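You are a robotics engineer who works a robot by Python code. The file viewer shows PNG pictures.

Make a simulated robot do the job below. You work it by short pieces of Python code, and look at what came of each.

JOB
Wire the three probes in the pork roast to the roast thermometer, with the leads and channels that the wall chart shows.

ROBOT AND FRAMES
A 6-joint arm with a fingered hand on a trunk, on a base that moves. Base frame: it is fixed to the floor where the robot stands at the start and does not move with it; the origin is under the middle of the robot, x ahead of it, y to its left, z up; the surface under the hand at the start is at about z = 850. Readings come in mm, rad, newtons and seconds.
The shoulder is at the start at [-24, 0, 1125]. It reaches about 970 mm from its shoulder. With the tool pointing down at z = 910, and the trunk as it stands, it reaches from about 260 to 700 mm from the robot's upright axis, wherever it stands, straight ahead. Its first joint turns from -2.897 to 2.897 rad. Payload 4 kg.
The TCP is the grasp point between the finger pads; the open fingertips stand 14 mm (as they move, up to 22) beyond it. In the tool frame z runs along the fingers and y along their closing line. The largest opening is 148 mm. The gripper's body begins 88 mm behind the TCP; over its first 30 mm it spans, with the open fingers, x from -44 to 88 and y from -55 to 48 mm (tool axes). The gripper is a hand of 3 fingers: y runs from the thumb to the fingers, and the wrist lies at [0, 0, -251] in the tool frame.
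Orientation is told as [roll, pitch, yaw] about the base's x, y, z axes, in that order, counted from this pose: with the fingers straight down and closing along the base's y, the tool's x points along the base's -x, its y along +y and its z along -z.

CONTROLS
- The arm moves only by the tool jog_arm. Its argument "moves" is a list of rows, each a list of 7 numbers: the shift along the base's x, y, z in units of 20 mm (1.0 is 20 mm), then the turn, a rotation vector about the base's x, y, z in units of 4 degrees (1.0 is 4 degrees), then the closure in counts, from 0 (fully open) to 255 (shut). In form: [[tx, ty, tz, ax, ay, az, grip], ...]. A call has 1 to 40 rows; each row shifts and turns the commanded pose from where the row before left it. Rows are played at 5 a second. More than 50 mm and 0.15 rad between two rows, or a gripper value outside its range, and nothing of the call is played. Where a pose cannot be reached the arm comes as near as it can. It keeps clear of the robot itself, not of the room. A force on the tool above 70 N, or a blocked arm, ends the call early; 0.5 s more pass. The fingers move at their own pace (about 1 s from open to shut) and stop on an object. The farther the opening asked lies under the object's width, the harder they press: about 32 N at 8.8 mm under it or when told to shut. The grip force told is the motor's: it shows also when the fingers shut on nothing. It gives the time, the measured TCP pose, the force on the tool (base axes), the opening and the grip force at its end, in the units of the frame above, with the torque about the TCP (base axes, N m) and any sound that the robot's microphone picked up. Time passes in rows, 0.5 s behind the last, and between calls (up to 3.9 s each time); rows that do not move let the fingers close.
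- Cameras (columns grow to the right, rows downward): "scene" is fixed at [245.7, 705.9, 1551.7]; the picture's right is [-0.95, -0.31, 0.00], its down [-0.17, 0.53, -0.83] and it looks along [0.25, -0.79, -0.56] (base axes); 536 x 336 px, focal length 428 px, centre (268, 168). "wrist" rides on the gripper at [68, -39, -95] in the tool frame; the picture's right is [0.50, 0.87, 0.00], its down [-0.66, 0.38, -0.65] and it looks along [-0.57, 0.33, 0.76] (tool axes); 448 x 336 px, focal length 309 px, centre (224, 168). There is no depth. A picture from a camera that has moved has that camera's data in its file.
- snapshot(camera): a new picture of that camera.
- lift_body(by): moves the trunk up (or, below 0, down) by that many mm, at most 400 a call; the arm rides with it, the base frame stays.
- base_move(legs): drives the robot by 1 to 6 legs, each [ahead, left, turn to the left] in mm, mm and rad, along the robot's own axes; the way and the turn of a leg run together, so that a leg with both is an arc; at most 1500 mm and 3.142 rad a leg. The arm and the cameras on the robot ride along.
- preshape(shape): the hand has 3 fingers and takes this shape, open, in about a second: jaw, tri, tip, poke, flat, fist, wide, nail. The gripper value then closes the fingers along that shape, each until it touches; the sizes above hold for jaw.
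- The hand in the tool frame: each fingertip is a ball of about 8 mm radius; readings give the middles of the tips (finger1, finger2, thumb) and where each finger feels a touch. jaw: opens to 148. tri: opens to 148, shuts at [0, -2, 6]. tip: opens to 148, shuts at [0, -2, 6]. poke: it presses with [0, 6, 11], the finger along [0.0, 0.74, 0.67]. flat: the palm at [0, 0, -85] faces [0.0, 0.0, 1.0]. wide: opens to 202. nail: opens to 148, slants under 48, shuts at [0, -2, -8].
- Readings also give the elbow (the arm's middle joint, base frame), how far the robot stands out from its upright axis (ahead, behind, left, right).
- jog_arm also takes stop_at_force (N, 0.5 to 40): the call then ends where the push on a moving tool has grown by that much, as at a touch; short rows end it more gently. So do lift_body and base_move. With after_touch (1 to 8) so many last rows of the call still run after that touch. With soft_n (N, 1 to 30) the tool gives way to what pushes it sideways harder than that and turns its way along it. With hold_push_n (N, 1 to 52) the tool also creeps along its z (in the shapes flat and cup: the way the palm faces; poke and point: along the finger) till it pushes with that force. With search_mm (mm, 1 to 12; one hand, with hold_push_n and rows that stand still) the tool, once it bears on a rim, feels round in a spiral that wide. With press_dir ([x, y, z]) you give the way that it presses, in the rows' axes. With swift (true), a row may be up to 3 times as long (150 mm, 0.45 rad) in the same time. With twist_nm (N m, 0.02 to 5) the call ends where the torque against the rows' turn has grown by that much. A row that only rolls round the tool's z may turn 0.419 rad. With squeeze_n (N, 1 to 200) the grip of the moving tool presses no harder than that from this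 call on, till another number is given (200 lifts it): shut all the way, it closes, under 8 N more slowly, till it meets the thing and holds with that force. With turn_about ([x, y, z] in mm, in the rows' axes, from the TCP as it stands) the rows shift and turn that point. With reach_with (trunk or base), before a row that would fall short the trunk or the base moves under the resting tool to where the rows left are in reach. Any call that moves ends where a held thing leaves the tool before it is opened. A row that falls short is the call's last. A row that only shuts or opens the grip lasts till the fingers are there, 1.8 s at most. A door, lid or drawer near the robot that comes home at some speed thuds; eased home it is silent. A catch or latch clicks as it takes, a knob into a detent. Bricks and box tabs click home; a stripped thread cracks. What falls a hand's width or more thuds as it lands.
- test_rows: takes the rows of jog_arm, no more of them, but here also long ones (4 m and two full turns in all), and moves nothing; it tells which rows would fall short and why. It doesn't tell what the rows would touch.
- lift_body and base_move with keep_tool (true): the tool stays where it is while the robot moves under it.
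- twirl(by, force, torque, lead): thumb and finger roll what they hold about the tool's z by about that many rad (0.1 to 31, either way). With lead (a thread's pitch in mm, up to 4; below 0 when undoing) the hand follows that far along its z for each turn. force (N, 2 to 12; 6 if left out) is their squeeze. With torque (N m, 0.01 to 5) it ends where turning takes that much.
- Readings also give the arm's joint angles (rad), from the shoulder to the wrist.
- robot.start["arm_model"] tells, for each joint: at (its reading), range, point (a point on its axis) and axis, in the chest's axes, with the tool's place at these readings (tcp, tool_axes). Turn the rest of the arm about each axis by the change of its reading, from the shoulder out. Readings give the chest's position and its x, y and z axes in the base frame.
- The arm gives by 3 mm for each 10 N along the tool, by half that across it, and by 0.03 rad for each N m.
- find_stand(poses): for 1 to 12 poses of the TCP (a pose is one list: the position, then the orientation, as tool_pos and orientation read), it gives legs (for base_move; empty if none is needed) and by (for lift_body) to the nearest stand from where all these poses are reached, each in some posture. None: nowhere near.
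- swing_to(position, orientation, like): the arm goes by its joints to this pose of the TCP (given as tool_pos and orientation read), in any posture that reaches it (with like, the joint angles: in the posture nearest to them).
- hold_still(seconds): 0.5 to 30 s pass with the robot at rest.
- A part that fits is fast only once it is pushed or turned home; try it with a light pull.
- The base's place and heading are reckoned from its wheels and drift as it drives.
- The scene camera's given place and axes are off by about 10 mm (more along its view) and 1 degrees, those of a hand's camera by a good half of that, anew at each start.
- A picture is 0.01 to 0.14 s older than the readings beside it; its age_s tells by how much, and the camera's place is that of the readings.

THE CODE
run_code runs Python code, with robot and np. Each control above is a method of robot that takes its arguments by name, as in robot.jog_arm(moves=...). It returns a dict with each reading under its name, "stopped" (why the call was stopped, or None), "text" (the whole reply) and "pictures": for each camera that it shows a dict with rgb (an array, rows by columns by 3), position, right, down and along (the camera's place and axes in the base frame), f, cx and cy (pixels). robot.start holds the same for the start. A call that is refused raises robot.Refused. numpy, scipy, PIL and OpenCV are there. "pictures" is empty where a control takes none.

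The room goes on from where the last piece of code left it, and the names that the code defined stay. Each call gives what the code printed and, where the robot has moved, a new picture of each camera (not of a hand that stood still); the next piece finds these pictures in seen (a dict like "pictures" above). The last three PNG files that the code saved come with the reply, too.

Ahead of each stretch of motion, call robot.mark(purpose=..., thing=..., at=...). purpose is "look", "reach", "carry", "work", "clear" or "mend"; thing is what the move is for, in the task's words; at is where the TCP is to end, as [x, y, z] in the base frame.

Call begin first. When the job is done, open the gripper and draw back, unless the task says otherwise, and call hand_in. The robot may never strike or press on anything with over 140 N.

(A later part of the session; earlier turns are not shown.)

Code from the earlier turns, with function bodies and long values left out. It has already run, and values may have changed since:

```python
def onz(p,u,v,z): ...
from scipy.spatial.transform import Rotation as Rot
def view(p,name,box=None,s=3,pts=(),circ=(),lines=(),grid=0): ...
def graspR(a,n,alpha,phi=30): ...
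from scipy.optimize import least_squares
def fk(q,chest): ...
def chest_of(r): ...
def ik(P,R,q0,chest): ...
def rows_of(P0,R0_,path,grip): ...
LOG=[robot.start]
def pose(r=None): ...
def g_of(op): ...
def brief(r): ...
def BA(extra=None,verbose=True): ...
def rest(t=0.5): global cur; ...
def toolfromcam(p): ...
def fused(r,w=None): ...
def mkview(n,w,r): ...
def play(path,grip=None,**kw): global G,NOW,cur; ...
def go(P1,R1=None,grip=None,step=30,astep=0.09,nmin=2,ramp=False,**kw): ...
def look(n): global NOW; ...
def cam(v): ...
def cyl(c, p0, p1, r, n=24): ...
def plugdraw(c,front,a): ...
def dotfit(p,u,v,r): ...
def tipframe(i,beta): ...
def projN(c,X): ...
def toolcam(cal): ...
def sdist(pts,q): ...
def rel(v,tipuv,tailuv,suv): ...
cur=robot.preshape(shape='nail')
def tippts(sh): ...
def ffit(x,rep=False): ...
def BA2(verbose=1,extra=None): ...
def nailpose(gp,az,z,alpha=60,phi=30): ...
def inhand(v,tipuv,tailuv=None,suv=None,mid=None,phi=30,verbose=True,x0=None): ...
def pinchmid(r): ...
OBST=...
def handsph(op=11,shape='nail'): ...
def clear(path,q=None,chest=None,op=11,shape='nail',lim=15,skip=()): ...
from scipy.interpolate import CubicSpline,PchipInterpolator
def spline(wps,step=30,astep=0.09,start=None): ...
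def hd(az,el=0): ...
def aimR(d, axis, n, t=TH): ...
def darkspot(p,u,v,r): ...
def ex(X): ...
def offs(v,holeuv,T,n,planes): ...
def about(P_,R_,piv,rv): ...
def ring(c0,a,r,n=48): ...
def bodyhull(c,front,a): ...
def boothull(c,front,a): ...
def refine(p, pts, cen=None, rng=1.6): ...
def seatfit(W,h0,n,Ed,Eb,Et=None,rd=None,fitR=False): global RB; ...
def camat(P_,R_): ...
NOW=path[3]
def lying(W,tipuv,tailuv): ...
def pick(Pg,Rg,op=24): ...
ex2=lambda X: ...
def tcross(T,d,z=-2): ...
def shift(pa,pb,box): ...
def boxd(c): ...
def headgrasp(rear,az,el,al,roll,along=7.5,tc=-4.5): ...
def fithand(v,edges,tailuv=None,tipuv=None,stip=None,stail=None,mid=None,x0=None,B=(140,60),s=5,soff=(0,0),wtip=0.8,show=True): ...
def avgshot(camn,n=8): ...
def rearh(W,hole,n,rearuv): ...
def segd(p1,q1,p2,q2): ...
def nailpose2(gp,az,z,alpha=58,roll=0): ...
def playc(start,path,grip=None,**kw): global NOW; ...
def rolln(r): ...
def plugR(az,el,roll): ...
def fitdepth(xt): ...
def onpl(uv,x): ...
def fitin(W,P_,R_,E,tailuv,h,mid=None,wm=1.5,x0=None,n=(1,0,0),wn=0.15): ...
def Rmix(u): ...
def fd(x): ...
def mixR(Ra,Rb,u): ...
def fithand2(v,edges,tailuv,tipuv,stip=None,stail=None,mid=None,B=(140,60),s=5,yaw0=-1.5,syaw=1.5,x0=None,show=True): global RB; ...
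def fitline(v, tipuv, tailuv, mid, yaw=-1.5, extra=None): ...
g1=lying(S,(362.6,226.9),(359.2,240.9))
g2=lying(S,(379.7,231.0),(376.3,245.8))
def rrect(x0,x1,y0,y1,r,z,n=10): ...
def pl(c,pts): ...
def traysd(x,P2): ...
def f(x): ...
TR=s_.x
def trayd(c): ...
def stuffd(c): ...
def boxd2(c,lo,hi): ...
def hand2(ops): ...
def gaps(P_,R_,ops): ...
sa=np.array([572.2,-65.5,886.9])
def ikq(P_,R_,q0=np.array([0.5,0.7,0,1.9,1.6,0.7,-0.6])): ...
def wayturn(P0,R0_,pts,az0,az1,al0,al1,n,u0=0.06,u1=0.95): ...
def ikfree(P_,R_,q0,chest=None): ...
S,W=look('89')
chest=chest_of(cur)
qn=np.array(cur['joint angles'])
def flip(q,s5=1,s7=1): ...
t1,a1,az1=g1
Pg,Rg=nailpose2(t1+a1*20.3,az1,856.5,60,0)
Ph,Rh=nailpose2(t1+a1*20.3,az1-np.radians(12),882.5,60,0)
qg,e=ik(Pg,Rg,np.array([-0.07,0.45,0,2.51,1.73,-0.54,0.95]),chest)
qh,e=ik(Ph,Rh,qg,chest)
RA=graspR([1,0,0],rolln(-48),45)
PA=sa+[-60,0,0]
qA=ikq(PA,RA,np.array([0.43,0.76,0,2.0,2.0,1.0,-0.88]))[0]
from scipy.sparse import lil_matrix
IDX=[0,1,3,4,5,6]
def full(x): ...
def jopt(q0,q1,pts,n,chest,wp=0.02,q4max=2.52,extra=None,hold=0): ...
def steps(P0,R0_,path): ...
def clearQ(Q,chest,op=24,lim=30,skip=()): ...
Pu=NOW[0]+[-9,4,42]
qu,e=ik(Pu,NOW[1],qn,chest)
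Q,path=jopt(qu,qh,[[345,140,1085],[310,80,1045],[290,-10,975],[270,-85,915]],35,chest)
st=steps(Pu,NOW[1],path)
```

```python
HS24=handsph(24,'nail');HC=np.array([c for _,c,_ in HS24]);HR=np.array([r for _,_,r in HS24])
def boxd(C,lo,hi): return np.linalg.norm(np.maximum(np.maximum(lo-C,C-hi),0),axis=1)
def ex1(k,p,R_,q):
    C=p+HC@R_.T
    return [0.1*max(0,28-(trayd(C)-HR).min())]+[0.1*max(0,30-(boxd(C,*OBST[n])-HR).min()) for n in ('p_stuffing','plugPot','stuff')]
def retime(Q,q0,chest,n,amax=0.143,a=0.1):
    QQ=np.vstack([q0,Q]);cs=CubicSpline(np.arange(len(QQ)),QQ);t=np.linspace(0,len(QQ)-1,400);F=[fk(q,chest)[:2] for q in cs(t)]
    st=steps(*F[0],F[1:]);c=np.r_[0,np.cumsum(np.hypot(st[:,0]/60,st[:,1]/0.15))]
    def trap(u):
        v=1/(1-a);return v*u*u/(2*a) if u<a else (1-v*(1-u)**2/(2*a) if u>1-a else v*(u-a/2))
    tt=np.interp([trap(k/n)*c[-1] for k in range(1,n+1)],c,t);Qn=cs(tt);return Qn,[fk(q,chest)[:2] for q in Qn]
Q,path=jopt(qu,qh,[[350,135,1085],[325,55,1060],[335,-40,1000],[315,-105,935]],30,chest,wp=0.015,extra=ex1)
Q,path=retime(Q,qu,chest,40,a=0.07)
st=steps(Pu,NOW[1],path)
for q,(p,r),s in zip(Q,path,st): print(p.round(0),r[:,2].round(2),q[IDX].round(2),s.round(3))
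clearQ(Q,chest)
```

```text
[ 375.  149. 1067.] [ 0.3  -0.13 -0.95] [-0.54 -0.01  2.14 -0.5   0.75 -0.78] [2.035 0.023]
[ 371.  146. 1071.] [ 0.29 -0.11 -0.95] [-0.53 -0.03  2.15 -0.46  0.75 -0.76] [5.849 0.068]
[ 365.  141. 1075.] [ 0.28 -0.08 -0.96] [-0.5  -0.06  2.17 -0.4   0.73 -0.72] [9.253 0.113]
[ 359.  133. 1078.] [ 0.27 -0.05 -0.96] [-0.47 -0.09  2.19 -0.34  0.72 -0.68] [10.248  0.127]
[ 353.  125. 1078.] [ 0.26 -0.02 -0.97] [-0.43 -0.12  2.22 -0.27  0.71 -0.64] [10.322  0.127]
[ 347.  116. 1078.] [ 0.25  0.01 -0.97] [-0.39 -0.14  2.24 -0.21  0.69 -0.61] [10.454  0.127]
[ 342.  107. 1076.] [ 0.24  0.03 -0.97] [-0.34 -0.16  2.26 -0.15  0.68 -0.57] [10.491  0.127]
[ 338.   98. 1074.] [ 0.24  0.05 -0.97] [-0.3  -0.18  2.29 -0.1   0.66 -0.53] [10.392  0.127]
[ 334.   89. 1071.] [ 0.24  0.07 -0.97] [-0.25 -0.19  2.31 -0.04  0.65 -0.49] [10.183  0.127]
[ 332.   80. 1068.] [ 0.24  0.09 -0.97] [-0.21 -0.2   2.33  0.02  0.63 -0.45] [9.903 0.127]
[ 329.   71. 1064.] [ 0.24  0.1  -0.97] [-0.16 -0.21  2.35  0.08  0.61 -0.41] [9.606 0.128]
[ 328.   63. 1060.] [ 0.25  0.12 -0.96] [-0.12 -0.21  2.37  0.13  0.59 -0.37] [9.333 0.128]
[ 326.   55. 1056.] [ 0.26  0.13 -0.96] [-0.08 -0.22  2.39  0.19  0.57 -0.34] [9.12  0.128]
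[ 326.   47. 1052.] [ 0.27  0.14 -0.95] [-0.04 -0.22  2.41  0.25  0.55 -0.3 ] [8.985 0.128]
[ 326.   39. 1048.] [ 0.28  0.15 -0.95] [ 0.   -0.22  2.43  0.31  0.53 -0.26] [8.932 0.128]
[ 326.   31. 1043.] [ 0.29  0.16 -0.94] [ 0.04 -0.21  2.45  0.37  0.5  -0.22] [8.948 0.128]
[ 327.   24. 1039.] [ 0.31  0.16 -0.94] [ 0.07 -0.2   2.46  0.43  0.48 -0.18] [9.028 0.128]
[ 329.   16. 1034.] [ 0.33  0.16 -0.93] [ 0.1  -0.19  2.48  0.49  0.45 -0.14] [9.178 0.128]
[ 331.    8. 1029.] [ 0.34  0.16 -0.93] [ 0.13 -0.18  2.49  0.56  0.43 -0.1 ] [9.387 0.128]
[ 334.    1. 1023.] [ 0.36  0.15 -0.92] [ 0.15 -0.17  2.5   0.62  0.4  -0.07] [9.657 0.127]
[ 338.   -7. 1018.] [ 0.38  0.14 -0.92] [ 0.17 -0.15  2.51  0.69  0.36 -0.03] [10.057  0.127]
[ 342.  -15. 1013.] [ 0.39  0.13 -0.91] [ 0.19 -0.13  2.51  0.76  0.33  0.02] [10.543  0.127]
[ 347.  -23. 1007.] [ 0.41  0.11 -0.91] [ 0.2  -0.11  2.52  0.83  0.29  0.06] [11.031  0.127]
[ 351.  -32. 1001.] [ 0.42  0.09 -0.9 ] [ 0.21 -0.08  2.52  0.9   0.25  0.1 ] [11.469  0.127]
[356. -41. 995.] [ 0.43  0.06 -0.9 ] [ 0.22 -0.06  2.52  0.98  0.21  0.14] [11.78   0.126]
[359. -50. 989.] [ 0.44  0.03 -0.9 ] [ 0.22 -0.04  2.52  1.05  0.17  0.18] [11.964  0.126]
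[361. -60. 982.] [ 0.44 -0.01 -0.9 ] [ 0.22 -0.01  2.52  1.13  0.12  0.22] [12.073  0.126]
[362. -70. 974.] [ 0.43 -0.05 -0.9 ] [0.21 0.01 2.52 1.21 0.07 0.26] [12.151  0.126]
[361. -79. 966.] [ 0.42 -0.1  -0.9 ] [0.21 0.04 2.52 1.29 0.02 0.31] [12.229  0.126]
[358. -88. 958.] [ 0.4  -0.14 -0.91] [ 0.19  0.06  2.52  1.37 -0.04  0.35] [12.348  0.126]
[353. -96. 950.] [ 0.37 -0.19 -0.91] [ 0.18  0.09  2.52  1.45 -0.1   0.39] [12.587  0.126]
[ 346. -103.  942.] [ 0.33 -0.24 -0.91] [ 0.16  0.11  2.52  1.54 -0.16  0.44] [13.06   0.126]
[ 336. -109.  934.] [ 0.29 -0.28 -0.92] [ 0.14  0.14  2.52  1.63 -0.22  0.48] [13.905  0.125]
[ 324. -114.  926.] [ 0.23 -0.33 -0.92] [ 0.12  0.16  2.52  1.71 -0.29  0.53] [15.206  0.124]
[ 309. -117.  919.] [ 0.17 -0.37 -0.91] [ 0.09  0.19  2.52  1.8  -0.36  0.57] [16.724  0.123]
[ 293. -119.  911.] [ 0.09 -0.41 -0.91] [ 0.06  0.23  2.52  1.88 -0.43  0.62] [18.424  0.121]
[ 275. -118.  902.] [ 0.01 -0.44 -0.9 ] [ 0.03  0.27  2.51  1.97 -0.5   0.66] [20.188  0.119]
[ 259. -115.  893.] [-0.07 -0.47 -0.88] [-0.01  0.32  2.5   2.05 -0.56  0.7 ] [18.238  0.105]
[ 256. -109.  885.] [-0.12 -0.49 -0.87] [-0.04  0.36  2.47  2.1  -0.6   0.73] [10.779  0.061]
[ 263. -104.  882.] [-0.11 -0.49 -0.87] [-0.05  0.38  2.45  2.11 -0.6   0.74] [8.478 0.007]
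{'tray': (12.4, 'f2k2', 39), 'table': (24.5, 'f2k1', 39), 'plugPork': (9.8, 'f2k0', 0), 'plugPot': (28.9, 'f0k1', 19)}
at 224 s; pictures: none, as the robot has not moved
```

```python
from scipy.ndimage import gaussian_filter1d
def ex2(k,p,R_,q):
    return ex1(k,p,R_,q)[1:]+[0.1*max(0,(28 if k<24 else 11)-(trayd(p+HC@R_.T)-HR).min()),0.3*max(0,263+(30-k)*2.0-p[0])]
Q,path=jopt(qu,qh,[[350,135,1085],[325,55,1060],[335,-40,1000],[322,-100,938],[282,-106,903]],30,chest,wp=0.015,extra=ex2,q4max=2.51)
Q,path=retime(Q,qu,chest,38,a=0.08)
st=steps(Pu,NOW[1],path)
for q,(p,r),s in list(zip(Q,path,st))[22:]: print(p.round(0),r[:,2].round(2),q[IDX].round(2),s.round(3))
print(st.max(0));clearQ(Q,chest)
print('pick gaps',gaps(Pg,Rg,(19.5,19.5,19.5)))
rows=rows_of(NOW[0],NOW[1],[(Pu,NOW[1])]+path,g_of(24))
print(robot.test_rows(moves=rows)['text'])
```

```text
[352. -35. 999.] [ 0.41  0.09 -0.91] [ 0.23 -0.07  2.51  0.91  0.27  0.1 ] [12.331  0.134]
[357. -45. 992.] [ 0.43  0.06 -0.9 ] [ 0.23 -0.04  2.51  0.98  0.23  0.14] [12.693  0.134]
[360. -55. 985.] [ 0.43  0.03 -0.9 ] [ 0.24 -0.02  2.51  1.06  0.18  0.18] [12.909  0.133]
[363. -65. 978.] [ 0.43 -0.01 -0.9 ] [0.23 0.01 2.51 1.15 0.13 0.23] [13.031  0.133]
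[363. -76. 970.] [ 0.43 -0.06 -0.9 ] [0.23 0.03 2.51 1.23 0.07 0.27] [13.116  0.133]
[361. -86. 961.] [ 0.41 -0.1  -0.91] [0.22 0.06 2.51 1.31 0.02 0.32] [13.224  0.133]
[357. -95. 953.] [ 0.39 -0.15 -0.91] [ 0.21  0.09  2.51  1.4  -0.05  0.36] [13.407  0.133]
[ 351. -104.  944.] [ 0.35 -0.2  -0.91] [ 0.19  0.11  2.51  1.49 -0.11  0.41] [13.624  0.133]
[ 342. -111.  935.] [ 0.31 -0.25 -0.92] [ 0.17  0.14  2.51  1.58 -0.18  0.45] [14.314  0.133]
[ 331. -115.  925.] [ 0.25 -0.3  -0.92] [ 0.14  0.17  2.51  1.67 -0.25  0.5 ] [15.875  0.131]
[ 316. -117.  915.] [ 0.18 -0.34 -0.92] [ 0.11  0.2   2.51  1.77 -0.32  0.55] [17.956  0.13 ]
[ 300. -117.  905.] [ 0.1  -0.39 -0.92] [ 0.07  0.24  2.5   1.86 -0.4   0.6 ] [19.142  0.129]
[ 283. -114.  895.] [ 0.02 -0.43 -0.9 ] [ 0.03  0.29  2.49  1.96 -0.48  0.66] [19.227  0.129]
[ 271. -109.  888.] [-0.05 -0.46 -0.89] [-0.02  0.34  2.47  2.04 -0.54  0.7 ] [15.05   0.106]
[ 265. -106.  884.] [-0.1  -0.48 -0.87] [-0.04  0.37  2.46  2.09 -0.59  0.73] [8.342 0.064]
[ 263. -104.  882.] [-0.11 -0.49 -0.87] [-0.05  0.38  2.45  2.11 -0.6   0.74] [2.577 0.022]
[19.227  0.135]
{'tray': (12.4, 'f2k2', 37), 'stuff': (29.3, 'f2k1', 31), 'table': (24.5, 'f2k1', 37), 'p_stuffing': (29.8, 'f2k1', 28), 'plugPork': (9.8, 'f2k0', 0), 'plugPot': (29.0, 'f0k1', 18)}
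pick gaps {'mat': (0.1, 'f1k1')}
would fall short: row 30 (row 30: the arm can't take that pose from this posture; short by 11.0 mm and 0.122 rad; another posture of the arm reaches the last pose; with reach_with the robot looks for a place from which the rows are in reach)
fingertips at the last pose, as now bent (base frame): [[263.0, -103.0, 893.0], [258.0, -96.0, 890.0], [271.0, -99.0, 888.0]]
at 224 s; pictures: scene, wrist
```

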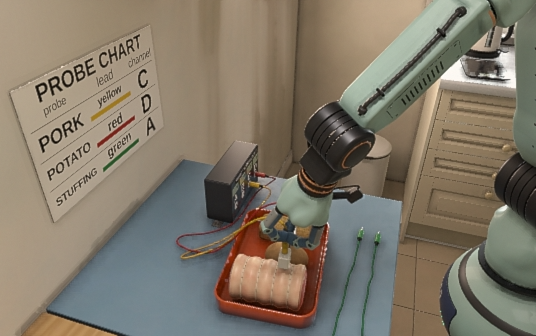

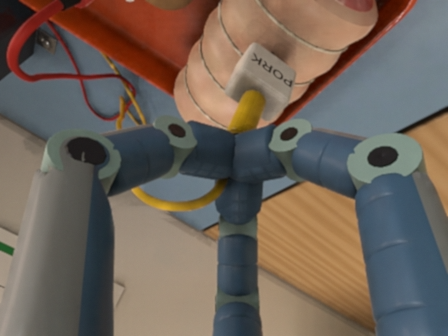

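```python
print(np.array([q[5] for q in Q[25:32]]).round(3))
def tr(path,start=None):
    s=start or NOW
    t=robot.test_rows(moves=rows_of(s[0],s[1],path,g_of(24)))['text'].split('\n')[0];return t
base=[(Pu,NOW[1])]+path[:26]
q25=Q[25]
for seq in ([0.07,-0.07,-0.2],[0.06,0.0,-0.06,-0.12],[0.04,-0.1,-0.22],[0.1,-0.04,-0.15]):
    pp=[]
    for v in seq:
        q=q25.copy();q[5]=v;pp.append(fk(q,chest)[:2])
    print(seq,tr(base+pp))
```

```text
[ 0.127  0.073  0.015 -0.046 -0.11  -0.178 -0.248]
[0.07, -0.07, -0.2] would fall short: row 29, 30 (row 29: the arm can't take that pose from this posture; short by 21.0 mm and 0.087 rad; another posture of the arm reaches the last pose; with reach_with the robot looks for a place from which the rows are in reach)
[0.06, 0.0, -0.06, -0.12] would fall short: row 30 (row 30: the arm can't take that pose from this posture; short by 13.0 mm and 0.052 rad; another posture of the arm reaches the last pose; with reach_with the robot looks for a place from which the rows are in reach)
[0.04, -0.1, -0.22] every row is in reach
[0.1, -0.04, -0.15] would fall short: row 29, 30 (row 29: the arm can't take that pose from this posture; short by 10.0 mm and 0.035 rad; another posture of the arm reaches the last pose; with reach_with the robot looks for a place from which the rows are in reach)
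at 224 s; pictures: scene, wrist
```

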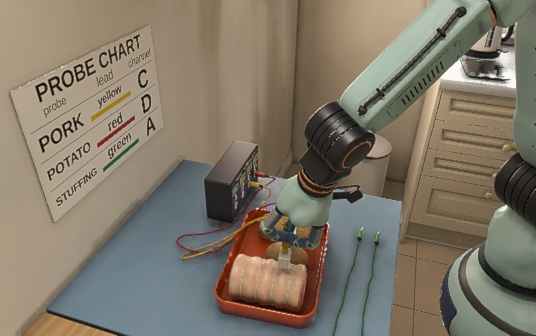

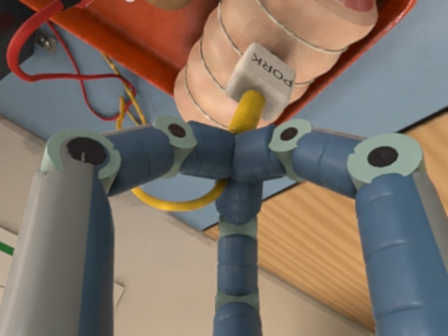

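```python
def lin(qa,qb,n=24): return np.array([qa+(qb-qa)*u for u in np.linspace(0,1,n+1)])
for k1 in (8,12,16,20,22):
    for zz in (0,20,45):
        qe,e=ik(Ph+[4*zz/20,-3*zz/20,zz],Rh,qh,chest)
        print(k1,fk(Q[k1],chest)[0].round(0),zz,round(qe[3],2),end=' ');clearQ(lin(Q[k1],qe),chest,lim=40)
```

```text
8 [ 333.   84. 1069.] 0 2.45 {'tray': (-3.2, 'f2k0.5', 22), 'pork': (29.0, 'f2k1', 14), 'stuff': (-9.9, 'f2k0.5', 20), 'potato': (9.1, 'f2k1', 18), 'table': (24.5, 'f2k1', 24), 'p_pork': (10.7, 'f2k1', 11), 'p_potato': (-11.5, 'f2k1.5', 17), 'p_stuffing': (-9.0, 'f0k0.5', 18), 'plugPork': (-11.0, 'f0k1', 7), 'plugPot': (-12.0, 'f0k2', 13)}
8 [ 333.   84. 1069.] 20 2.44 {'tray': (13.4, 'f2k1', 23), 'stuff': (2.4, 'f2k1', 21), 'potato': (30.5, 'f2k1', 18), 'p_pork': (24.1, 'f2k1', 11), 'p_potato': (4.4, 'f2k1', 16), 'p_stuffing': (-6.8, 'f2k0', 18), 'plugPork': (-10.2, 'f0k0.5', 8), 'plugPot': (-12.5, 'f2k2.5', 16)}
8 [ 333.   84. 1069.] 45 2.42 {'tray': (37.2, 'f2k1', 23), 'stuff': (27.2, 'f2k1', 22), 'p_potato': (29.5, 'f2k1', 17), 'p_stuffing': (3.8, 'f2k1', 20), 'plugPork': (-7.6, 'f2k1', 9), 'plugPot': (-12.5, 'f2k2.5', 16)}
12 [ 326.   48. 1053.] 0 2.45 {'tray': (-3.3, 'f2k1', 22), 'stuff': (-10.5, 'f2k1', 20), 'potato': (22.1, 'f2k1', 17), 'table': (24.5, 'f2k1', 24), 'p_potato': (-0.7, 'f2k1', 14), 'p_stuffing': (-3.1, 'f0k0', 16), 'plugPork': (22.5, 'f0k1', 3), 'plugPot': (-12.0, 'f2k2', 15)}
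12 [ 326.   48. 1053.] 20 2.44 {'tray': (15.9, 'f2k1', 23), 'stuff': (5.6, 'f2k1', 21), 'p_potato': (15.4, 'f2k1', 15), 'p_stuffing': (-4.5, 'f2k1', 18), 'plugPork': (23.4, 'f0k1', 3), 'plugPot': (-12.0, 'f2k2', 13)}
12 [ 326.   48. 1053.] 45 2.42 {'tray': (38.2, 'f2k1', 23), 'stuff': (29.9, 'f2k1', 21), 'p_potato': (39.4, 'f2k1', 15), 'p_stuffing': (7.8, 'f2k1', 19), 'plugPork': (25.5, 'f0k1', 3), 'plugPot': (-12.0, 'f2k2', 12)}
16 [ 328.   16. 1034.] 0 2.45 {'tray': (-2.0, 'f2k1', 22), 'stuff': (-6.0, 'f2k1', 19), 'potato': (35.8, 'f2k1', 15), 'table': (24.5, 'f2k1', 24), 'p_potato': (15.9, 'f2k1', 12), 'p_stuffing': (2.5, 'f2k1', 15), 'plugPot': (-0.7, 'f2k1', 10)}
16 [ 328.   16. 1034.] 20 2.44 {'tray': (15.9, 'f2k1', 22), 'stuff': (9.3, 'f2k1', 20), 'p_potato': (29.7, 'f2k1', 12), 'p_stuffing': (1.7, 'f2k1', 16), 'plugPot': (-1.2, 'f2k2', 12)}
16 [ 328.   16. 1034.] 45 2.42 {'tray': (39.2, 'f2k1', 23), 'stuff': (34.1, 'f2k1', 21), 'p_stuffing': (12.4, 'f2k1', 18), 'plugPot': (-2.1, 'f2k2', 11)}
20 [ 342.  -17. 1011.] 0 2.45 {'tray': (-0.8, 'f2k1', 21), 'stuff': (-2.3, 'f2k1', 18), 'table': (24.5, 'f2k1', 24), 'p_potato': (36.4, 'f2k1.5', 10), 'p_stuffing': (8.7, 'f2k1', 13), 'plugPot': (22.6, 'f2k2', 9)}
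20 [ 342.  -17. 1011.] 20 2.44 {'tray': (16.9, 'f2k1', 22), 'stuff': (14.3, 'f2k1', 19), 'p_stuffing': (7.6, 'f2k1', 14), 'plugPot': (23.0, 'f2k2', 9)}
20 [ 342.  -17. 1011.] 45 2.42 {'tray': (39.9, 'f2k1', 22), 'stuff': (36.8, 'f2k1', 19), 'p_stuffing': (16.5, 'f2k1', 15), 'plugPot': (23.9, 'f2k2', 8)}
22 [352. -35. 999.] 0 2.45 {'tray': (0.6, 'f2k1', 21), 'stuff': (0.5, 'f2k1', 17), 'table': (24.5, 'f2k1', 24), 'p_stuffing': (12.4, 'f2k1', 12), 'plugPot': (33.3, 'f2k2', 8)}
22 [352. -35. 999.] 20 2.44 {'tray': (17.3, 'f2k1', 21), 'stuff': (16.1, 'f2k1', 18), 'p_stuffing': (10.0, 'f2k1', 13), 'plugPot': (33.9, 'f2k2', 7)}
22 [352. -35. 999.] 45 2.42 {'tray': (39.7, 'f2k1', 22), 'stuff': (37.7, 'f2k1', 19), 'p_stuffing': (18.1, 'f2k1', 13), 'plugPot': (35.2, 'f2k2', 6)}
at 224 s; pictures: none, as the robot has not moved
```

```python
for qa in ([0.35,0.0,0,2.48,0.6,0.45,-0.1],[0.42,0.05,0,2.48,0.9,0.3,0.1],[0.38,0.1,0,2.48,0.4,0.45,0.6],[0.3,0.05,0,2.48,0.1,0.5,0.4],[0.33,0.02,0,2.48,0.4,0.4,0.3],[0.36,0.06,0,2.49,0.7,0.3,0.3]):
    qa=np.array(qa)
    for zz in (25,40):
        qe,e=ik(Ph+[4*zz/20,-3*zz/20,zz],Rh,qh,chest)
        L=lin(qa,qe)
        print(qa[IDX],fk(qa,chest)[0].round(0),zz,'mid',[tuple(fk(q,chest)[0].round(0).astype(int).tolist()) for q in L[6:19:6]],end=' ');clearQ(L,chest,lim=45)
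```

```text
[ 0.35  0.    2.48  0.6   0.45 -0.1 ] [306. -61. 971.] 25 mid [(364, -66, 960), (378, -89, 942), (343, -110, 921)] {'tray': (18.7, 'f2k1', 21), 'stuff': (16.3, 'f2k1', 17), 'p_stuffing': (9.1, 'f2k1', 13), 'plugPot': (37.0, 'cam', 6)}
[ 0.35  0.    2.48  0.6   0.45 -0.1 ] [306. -61. 971.] 40 mid [(368, -69, 965), (383, -95, 953), (347, -117, 935)] {'tray': (32.9, 'f2k1', 22), 'stuff': (30.6, 'f2k1', 18), 'p_stuffing': (9.0, 'f2k1', 13), 'plugPot': (40.9, 'cam', 6)}
[0.42 0.05 2.48 0.9  0.3  0.1 ] [ 334. -103.  964.] 25 mid [(365, -112, 951), (362, -121, 934), (328, -123, 917)] {'tray': (21.1, 'f2k1', 21), 'stuff': (26.6, 'f2k2', 20), 'p_stuffing': (22.2, 'f2k2', 14)}
[0.42 0.05 2.48 0.9  0.3  0.1 ] [ 334. -103.  964.] 40 mid [(368, -115, 957), (367, -127, 944), (332, -128, 930)] {'tray': (34.6, 'f2k1', 21), 'stuff': (38.7, 'f2k1.5', 19), 'p_stuffing': (28.0, 'f2k2', 14)}
[0.38 0.1  2.48 0.4  0.45 0.6 ] [272. -81. 935.] 25 mid [(344, -75, 929), (369, -94, 923), (341, -114, 913)] {'tray': (17.4, 'f2k1', 21), 'stuff': (12.7, 'f2k1', 14), 'p_stuffing': (7.6, 'f2k2', 15)}
[0.38 0.1  2.48 0.4  0.45 0.6 ] [272. -81. 935.] 40 mid [(348, -78, 934), (375, -101, 933), (346, -121, 927)] {'tray': (32.3, 'f2k1', 21), 'stuff': (23.2, 'f2k0', 8), 'p_stuffing': (6.8, 'f2k1.5', 13)}
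[0.3  0.05 2.48 0.1  0.5  0.4 ] [259. -81. 947.] 25 mid [(341, -52, 939), (379, -71, 932), (353, -105, 918)] {'tray': (17.8, 'f2k1', 22), 'stuff': (9.9, 'f2k1', 17), 'potato': (37.5, 'f2k1', 8), 'p_potato': (39.1, 'f2k2', 11), 'p_stuffing': (3.8, 'f2k1', 15), 'plugPot': (17.2, 'cam', 7)}
[0.3  0.05 2.48 0.1  0.5  0.4 ] [259. -81. 947.] 40 mid [(346, -54, 944), (386, -77, 943), (358, -112, 933)] {'tray': (32.3, 'f2k1', 22), 'stuff': (25.1, 'f2k1', 16), 'potato': (44.0, 'f2k1', 8), 'p_potato': (43.4, 'f2k2', 10), 'p_stuffing': (-2.1, 'f2k1', 14), 'plugPot': (20.2, 'cam', 7)}
[0.33 0.02 2.48 0.4  0.4  0.3 ] [299. -76. 961.] 25 mid [(361, -70, 953), (380, -91, 940), (346, -112, 921)] {'tray': (19.7, 'f2k1', 21), 'stuff': (19.0, 'f2k1', 17), 'p_stuffing': (4.7, 'f2k1', 13), 'plugPot': (38.7, 'cam', 5)}
[0.33 0.02 2.48 0.4  0.4  0.3 ] [299. -76. 961.] 40 mid [(366, -73, 959), (385, -97, 951), (350, -119, 935)] {'tray': (33.8, 'f2k1', 22), 'stuff': (33.5, 'f2k1', 17), 'p_stuffing': (6.2, 'f2k1', 12), 'plugPot': (41.6, 'cam', 5)}
[0.36 0.06 2.49 0.7  0.3  0.3 ] [320. -85. 953.] 25 mid [(362, -93, 945), (366, -109, 932), (332, -118, 917)] {'tray': (20.0, 'f2k1', 21), 'stuff': (22.9, 'f2k1', 14), 'p_stuffing': (14.8, 'f2k1.5', 12)}
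[0.36 0.06 2.49 0.7  0.3  0.3 ] [320. -85. 953.] 40 mid [(365, -96, 950), (371, -115, 942), (337, -125, 930)] {'tray': (34.0, 'f2k1', 21), 'stuff': (35.1, 'f2k1', 12), 'p_stuffing': (17.3, 'f2k1', 10)}
at 224 s; pictures: none, as the robot has not moved
```

```python
qa=np.array([0.43,0.04,0,2.48,0.92,0.29,0.1])
Pu=NOW[0]+[-10,4,46];qu,e=ik(Pu,NOW[1],qn,chest)
Q,path=jopt(qu,qa,[[345,135,1085],[318,50,1055],[315,-40,1005]],22,chest,wp=0.02,extra=ex1,q4max=2.5)
Q,path=retime(Q,qu,chest,28,a=0.1)
P0,R0_=NOW
pre=[(P0,R0_),(P0+[0,0,2],R0_),(P0+[-2,1,12],R0_),(P0+[-6,2,30],R0_),(Pu,R0_)]
st=steps(P0,R0_,pre+path);print(st.max(0),Q[:,5].min(),Q[:,3].max());clearQ(Q,chest,lim=40)
print([tuple(p.round(0).astype(int).tolist()) for p,_ in path[::3]])
t=tr(pre+path);print(t)
if t.startswith('every') and st[:,1].max()<0.148:
    robot.mark(purpose='clear',thing='yellow lead',at=[float(x) for x in Pu])
    r=play(pre[:4],g_of(24),squeeze_n=20)
    S,W=look('90');view(W,'w.png',s=2);view(S,'s.png',box=(160,130,400,320),s=5)
```

```text
[18.466  0.124] 0.29 2.4934701786144506
{'plugPork': (14.2, 'f2k0', 0)}
[(373, 149, 1071), (350, 129, 1079), (331, 97, 1072), (321, 65, 1059), (317, 36, 1046), (317, 8, 1030), (317, -21, 1013), (321, -53, 995), (329, -89, 978), (336, -110, 968)]
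every row is in reach
t: 226.0
tool_pos: [378.2, 148.4, 1058.0]
orientation: [-0.173, -0.291, 0.131]
wrist_force: [-0.5, -0.2, 0.3]
torque: [-0.01, -0.01, 0.0]
gripper_width: 24.1
grip_force: 0.1
fingertips: [[16.8, 9.5, -8.1], [-16.8, 9.8, -7.9], [1.1, -20.0, -7.8]]
joint angles: [-0.539, 0.021, 0.0, 2.147, -0.525, 0.726, -0.773]
joints allow a turn about the tool's z of: [3.665, -2.094]
trunk travel left (down, up): [-275.0, 42.0]
chest position: [-54.5, 0.8, 1128.5]
log 102 fused [ 378.7  148.4 1057.3] aim [ 379.6  147.4 1053.8]
pose [ 379.3  148.3 1056.9]
at 226 s; pictures: scene, wrist, w.png, s.png
```

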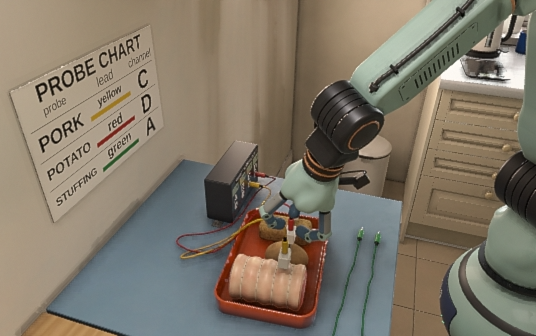

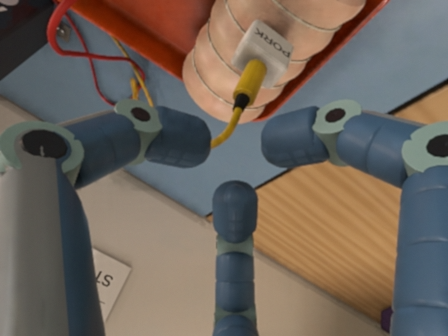

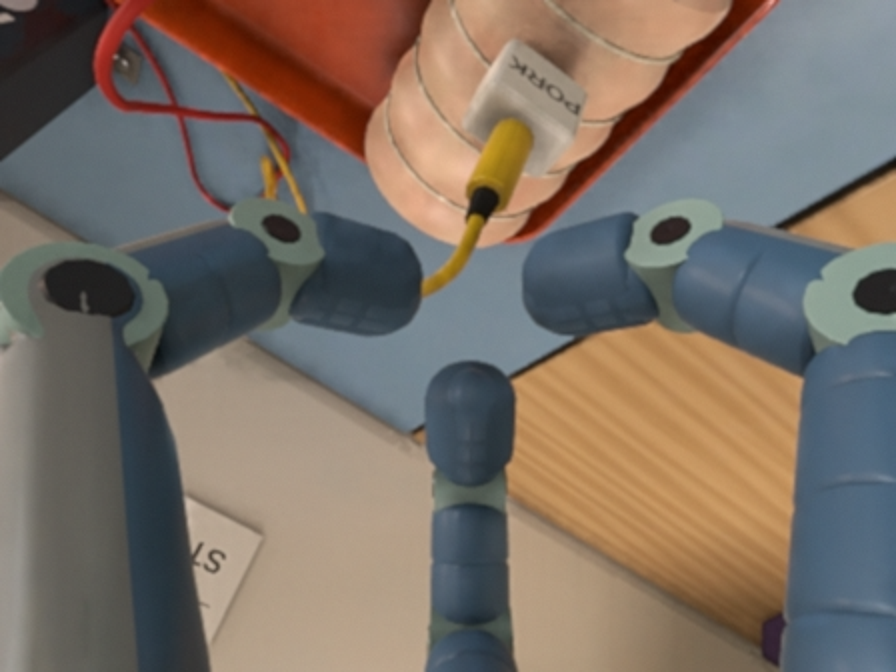

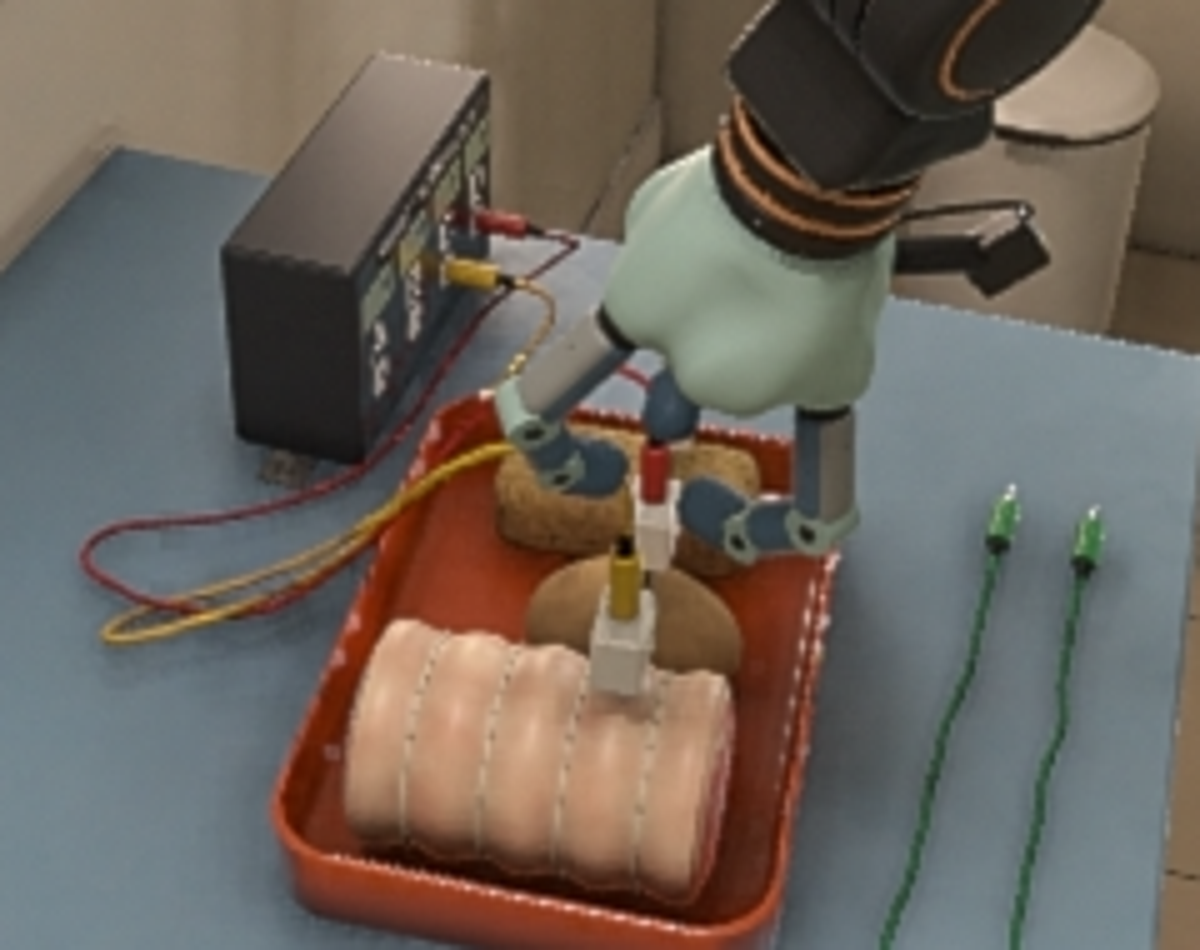

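```python
pp=[(Pu+[1,0,0],R0_)]+path
st=steps(*NOW,pp);print(st.max(0))
robot.mark(purpose='reach',thing='green lead',at=[float(x) for x in Pg])
r=play(pp,g_of(23))
qe,e=ik(Ph+[8,-6,40],Rh,qh,chest_of(cur))
print(qe.round(2));clearQ(lin(np.array(cur['joint angles']),qe),chest_of(cur),lim=45)
def rpy(R_):
    R00=np.diag([-1.,1,-1]);return Rot.from_matrix(R_@R00.T).as_euler('xyz')
print(rpy(pose(cur)[1]),cur['orientation'])
```

```text
[14.287  0.124]
t: 232.1
tool_pos: [336.1, -111.3, 967.5]
orientation: [0.032, 0.36, -2.948]
wrist_force: [0.3, 0.5, -0.2]
torque: [-0.02, 0.0, -0.02]
gripper_width: 23.8
grip_force: 0.0
fingertips: [[16.8, 9.5, -8.1], [-16.8, 9.8, -7.9], [1.1, -20.0, -7.8]]
joint angles: [0.435, 0.051, 0.0, 2.48, 0.946, 0.29, 0.072]
joints allow a turn about the tool's z of: [2.967, -2.967]
trunk travel left (down, up): [-275.0, 42.0]
chest position: [-54.5, 0.8, 1128.5]
log 103 fused [ 335.7 -111.   966.3] aim [ 336.  -109.6  968.4]
[-0.03  0.26  0.    2.43  2.25 -0.68  0.54]
{'tray': (34.9, 'f2k1', 21), 'stuff': (39.4, 'f2k2', 21), 'p_stuffing': (30.8, 'f2k2', 14)}
[ 0.032  0.36  -2.948] [0.032, 0.36, -2.948]
at 232 s; pictures: scene, wrist
```

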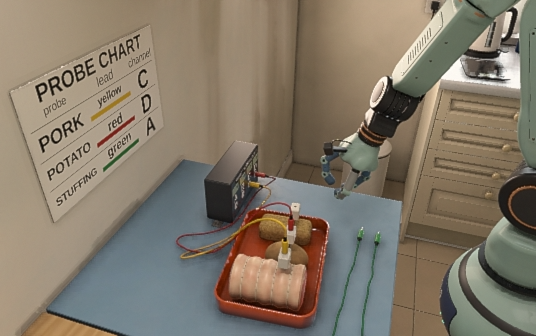

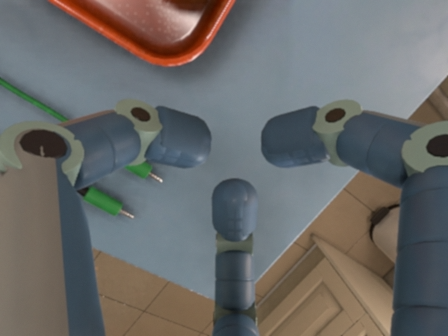

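```python
S,W=look('91');view(S,'s.png',box=(170,130,400,320),s=5)
Pe=Ph+[8,-6,40]
r=robot.swing_to(position=[float(x) for x in Pe],orientation=[float(x) for x in rpy(Rh)],like=[float(x) for x in qe])
cur=r;LOG.append(r);brief(r);NOW=fused(r);print(NOW[0].round(1))
if r['stopped'] is None and abs(r['joint angles'][5]-qe[5])<0.1:
    r=go(Ph,Rh,g_of(22.5),step=16)
S,W=look('92');view(W,'w.png',s=3,grid=20)
```

```text
pose [ 335.3 -111.   965.8]
t: 234.2
tool_pos: [270.1, -112.1, 922.6]
orientation: [0.28, 0.45, 1.931]
wrist_force: [0.1, 0.3, 0.3]
torque: [0.05, 0.0, -0.01]
gripper_width: 23.8
grip_force: 0.0
fingertips: [[16.8, 9.5, -8.1], [-14.8, 9.2, -8.3], [1.1, -20.0, -7.8]]
joint angles: [-0.037, 0.262, 0.0, 2.429, 2.248, -0.675, 0.552]
trunk travel left (down, up): [-275.0, 42.0]
chest position: [-54.6, 0.7, 1128.5]
[ 270.3 -110.8  922.2]
t: 235.3
tool_pos: [264.0, -106.1, 882.6]
orientation: [0.284, 0.449, 1.94]
wrist_force: [0.3, 1.1, 0.2]
torque: [0.02, 0.0, 0.0]
gripper_width: 23.8
grip_force: 0.0
fingertips: [[16.8, 9.5, -8.1], [-14.8, 9.2, -8.3], [1.1, -20.0, -7.8]]
joint angles: [-0.054, 0.384, 0.0, 2.447, 2.101, -0.604, 0.74]
joints allow a turn about the tool's z of: [2.269, -3.665]
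trunk travel left (down, up): [-275.0, 42.0]
chest position: [-54.5, 0.9, 1128.5]
log 105 fused [ 263.8 -105.4  881.9] aim [ 262.9 -104.4  882.5]
pose [ 263.5 -105.5  882. ]
at 235 s; pictures: scene, wrist, s.png, w.png
```

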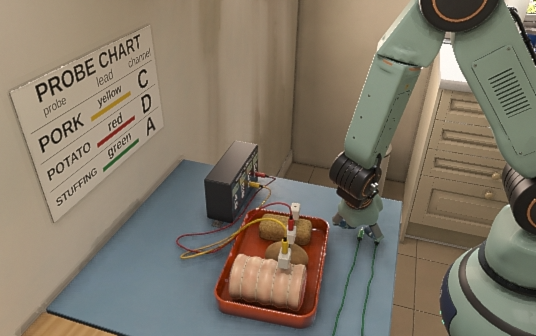

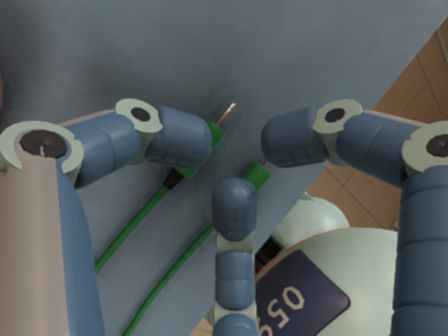

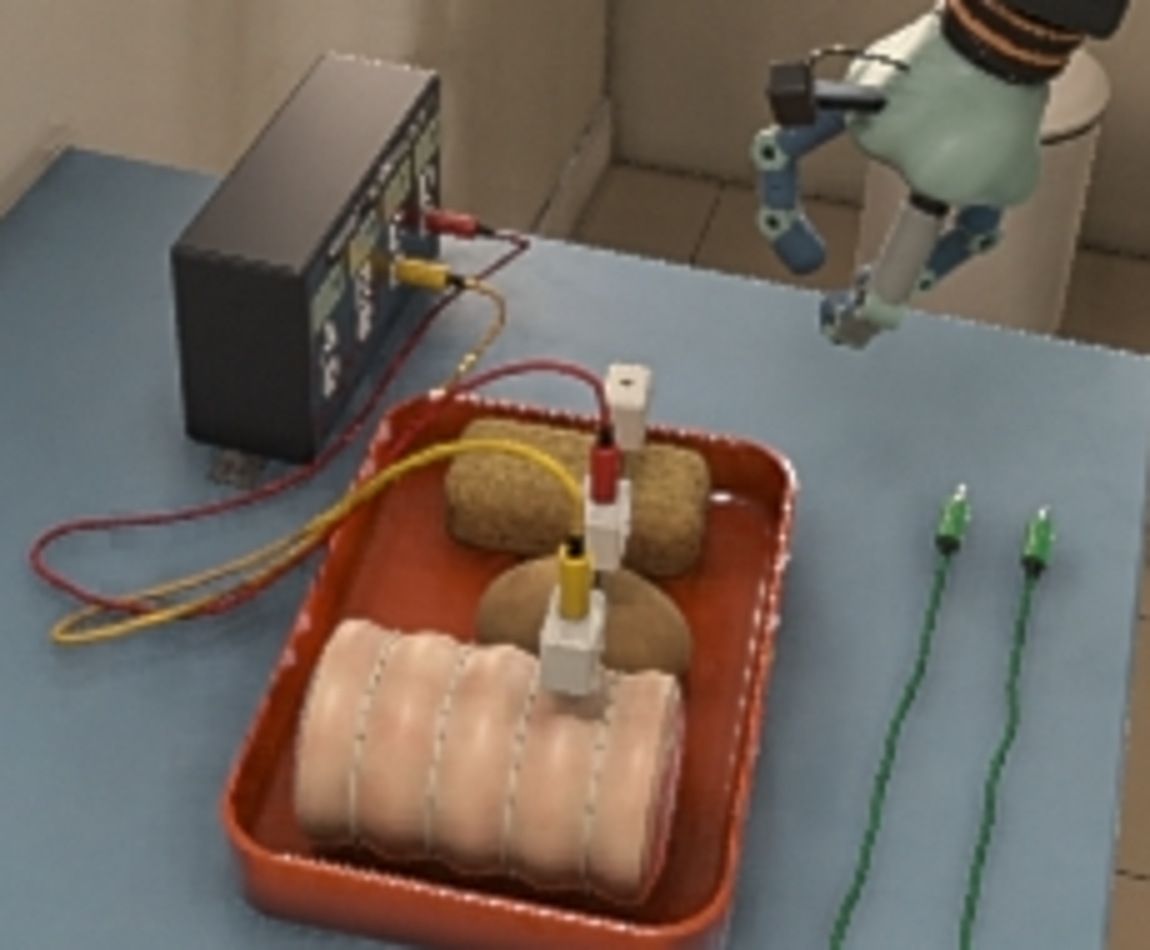

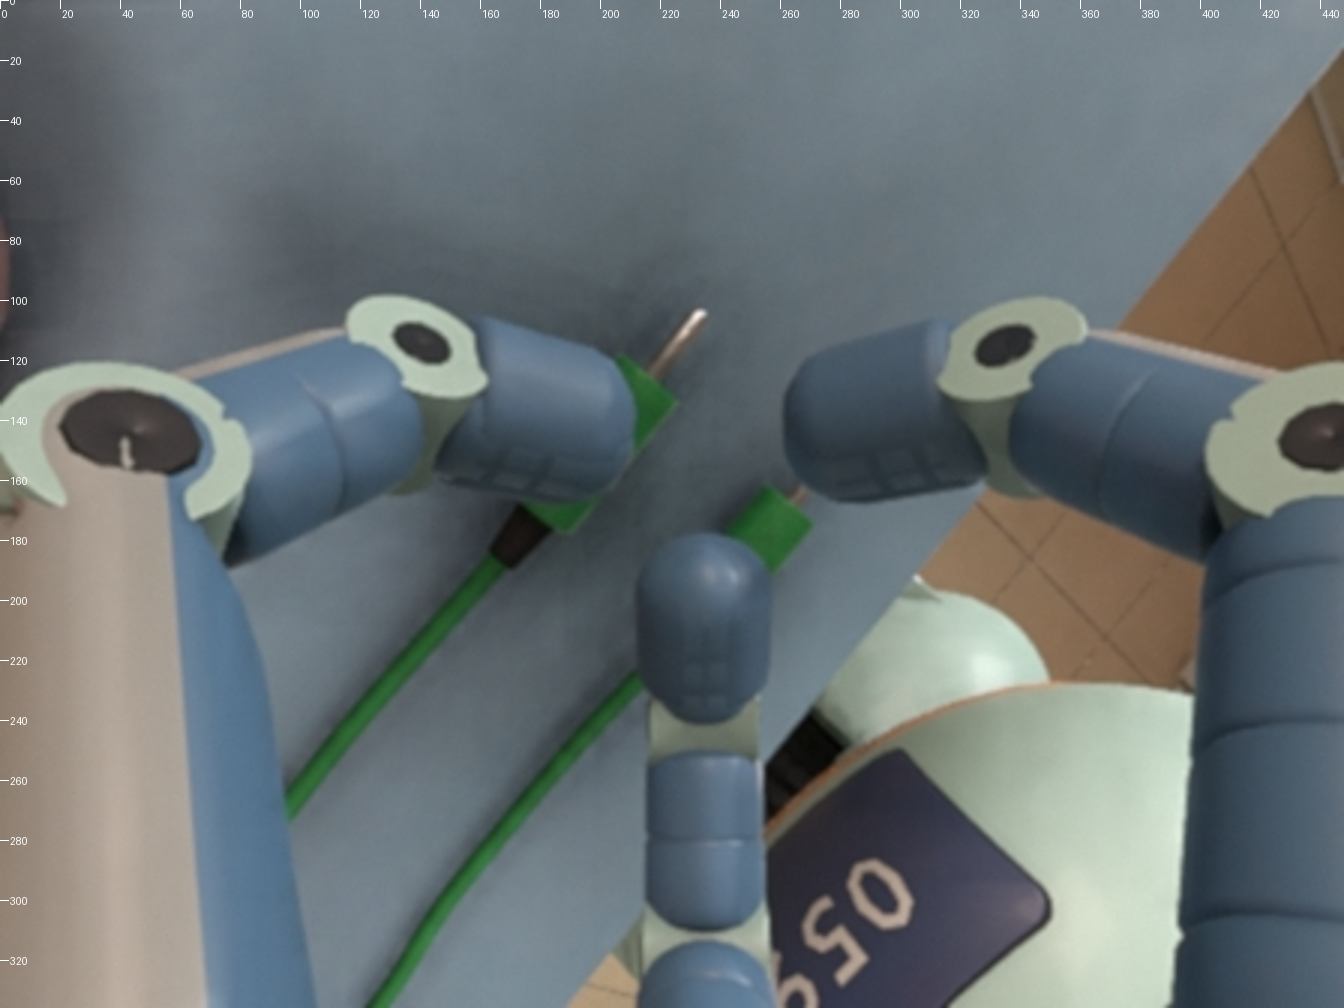

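```python
t1,a1,az1=lying(W,(703/3,313/3),(503/3,561/3))
print('g2 front',onz(W,790/3,503/3,855.5).round(1),'expected',(g2[0]+g2[1]*38).round(1))
for uv in [(640,683),(560,760),(450,890)]: print('cord2',onz(W,uv[0]/3,uv[1]/3,851.8).round(1))
for uv in [(480,585),(400,680),(300,800)]: print('cord1',onz(W,uv[0]/3,uv[1]/3,852.5).round(1))
def segd(C,A,B):
    u=np.clip((C-A)@(B-A)/((B-A)@(B-A)),0,1);return np.linalg.norm(C-A-u[:,None]*(B-A),axis=1)
def g2gap(P_,R_,op,g=None):
    g=g or g2
    L=hand2((op/2+8,)*3);C=np.array([P_+R_@c for _,c,_ in L]);r=np.array([x for _,_,x in L]);t,a=g[0],g[1];out={}
    for nm,A,B_,rr in (('barrel',t+a*15,t+a*33,5.75),('rear',t+a*12,t+a*12.1,5.),('boot',t,t+a*10,3.4),('cord',t-a*8+[0,0,-1],t-a*60+[0,0,-4],2)):
        dd=segd(C,A,B_)-r-rr;k=np.argmin(dd);out[nm]=(round(float(dd[k]),1),L[k][0],C[k].round(0).tolist())
    return out
for yw in (0,-4,-8,-12):
    for op in (22,19):
        P_,R_=nailpose2(t1+a1*20.3,az1+np.radians(yw),856.5,60,0);print(yw,op,g2gap(P_,R_,op))
```

```text
tail [264.7 -73.6 855.5] az -90.6 len 51.1
g2 front [ 224.9 -110.5  855.5] expected [ 223.5 -111.5  855.5]
cord2 [222.7 -66.  851.8]
cord2 [226.2 -45.4 851.8]
cord2 [227.2 -12.7 851.8]
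cord1 [263.6 -67.3 852.5]
cord1 [264.3 -46.7 852.5]
cord1 [265.  -20.5 852.5]
0 22 {'barrel': (-2.3, 'f1k1', [231.0, -78.0, 859.0]), 'rear': (-4.0, 'f1k1', [231.0, -78.0, 859.0]), 'boot': (-6.1, 'f1k1', [231.0, -78.0, 859.0]), 'cord': (0.2, 'f1k1.25', [227.0, -73.0, 864.0])}
0 19 {'barrel': (-2.1, 'f1k1', [232.0, -78.0, 860.0]), 'rear': (-3.5, 'f1k1', [232.0, -78.0, 860.0]), 'boot': (-4.8, 'f1k1', [232.0, -78.0, 860.0]), 'cord': (1.1, 'f1k1.25', [229.0, -73.0, 865.0])}
-4 22 {'barrel': (0.2, 'f1k1', [232.0, -75.0, 859.0]), 'rear': (-1.5, 'f1k1', [232.0, -75.0, 859.0]), 'boot': (-5.2, 'f1k1', [232.0, -75.0, 859.0]), 'cord': (-0.7, 'f1k1.25', [229.0, -70.0, 864.0])}
-4 19 {'barrel': (0.3, 'f1k1', [233.0, -76.0, 860.0]), 'rear': (-1.2, 'f1k1', [233.0, -76.0, 860.0]), 'boot': (-3.9, 'f1k1', [233.0, -76.0, 860.0]), 'cord': (0.3, 'f1k1.25', [230.0, -71.0, 865.0])}
-8 22 {'barrel': (2.6, 'f1k0.75', [237.0, -77.0, 859.0]), 'rear': (1.0, 'f1k1', [233.0, -73.0, 859.0]), 'boot': (-4.0, 'f1k1', [233.0, -73.0, 859.0]), 'cord': (-0.7, 'f1k1.25', [231.0, -68.0, 864.0])}
-8 19 {'barrel': (2.8, 'f1k1', [234.0, -74.0, 860.0]), 'rear': (1.1, 'f1k1', [234.0, -74.0, 860.0]), 'boot': (-2.8, 'f1k1', [234.0, -74.0, 860.0]), 'cord': (0.4, 'f1k1.25', [232.0, -68.0, 865.0])}
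-12 22 {'barrel': (4.7, 'f1k0.75', [238.0, -75.0, 859.0]), 'rear': (3.4, 'f1k0.75', [238.0, -75.0, 859.0]), 'boot': (-2.3, 'f1k1', [235.0, -71.0, 859.0]), 'cord': (0.2, 'f1k1.25', [233.0, -65.0, 864.0])}
-12 19 {'barrel': (5.0, 'f1k0.75', [239.0, -76.0, 860.0]), 'rear': (3.6, 'f1k1', [236.0, -72.0, 860.0]), 'boot': (-1.3, 'f1k1', [236.0, -72.0, 860.0]), 'cord': (1.2, 'f1k1.25', [234.0, -66.0, 865.0])}
at 235 s; pictures: none, as the robot has not moved
```

```python
gp=t1+a1*20.3
pa=nailpose2(gp,az1+np.radians(-13),870,60,0);pb=nailpose2(gp,az1+np.radians(-13),858.5,60,0);pc=nailpose2(gp,az1+np.radians(-8),857.3,60,0);pd=nailpose2(gp,az1+np.radians(-3),856.5,60,0)
path=[((NOW[0]+pa[0])/2,pa[1]),pa,((pa[0]+pb[0])/2,pb[1]),pb,pc,pd]
robot.mark(purpose='reach',thing='green lead',at=[float(x) for x in pd[0]])
r=play(path,[g_of(22)]*4+[g_of(21)]*2,stop_at_force=6)
CMD=pd
S,W=look('93');view(W,'w.png',s=3,grid=20)
def tipsW(r=None):
    r=r or cur;return (NOW[0]+np.array(r['fingertips'])@NOW[1].T).round(1)
print(tipsW())
```

```text
t: 237.1
tool_pos: [263.4, -99.5, 856.3]
orientation: [0.278, 0.444, 2.095]
wrist_force: [0.2, -0.1, -0.2]
torque: [0.0, -0.01, 0.02]
gripper_width: 21.3
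grip_force: 0.1
fingertips: [[16.2, 9.4, -8.1], [-14.8, 9.2, -8.3], [0.2, -18.4, -8.0]]
joint angles: [-0.079, 0.45, 0.0, 2.498, 1.815, -0.541, 0.927]
joints allow a turn about the tool's z of: [2.094, -3.84]
trunk travel left (down, up): [-275.0, 42.0]
chest position: [-54.6, 0.8, 1128.5]
log 106 fused [263.  -99.4 856.1] aim [ 263.9 -102.3  856.5]
pose [262.7 -99.5 856.5]
[[ 261.9 -111.7  872.8]
 [ 248.1  -87.3  859.6]
 [ 279.5  -88.7  858.9]]
at 237 s; pictures: scene, wrist, w.png
```

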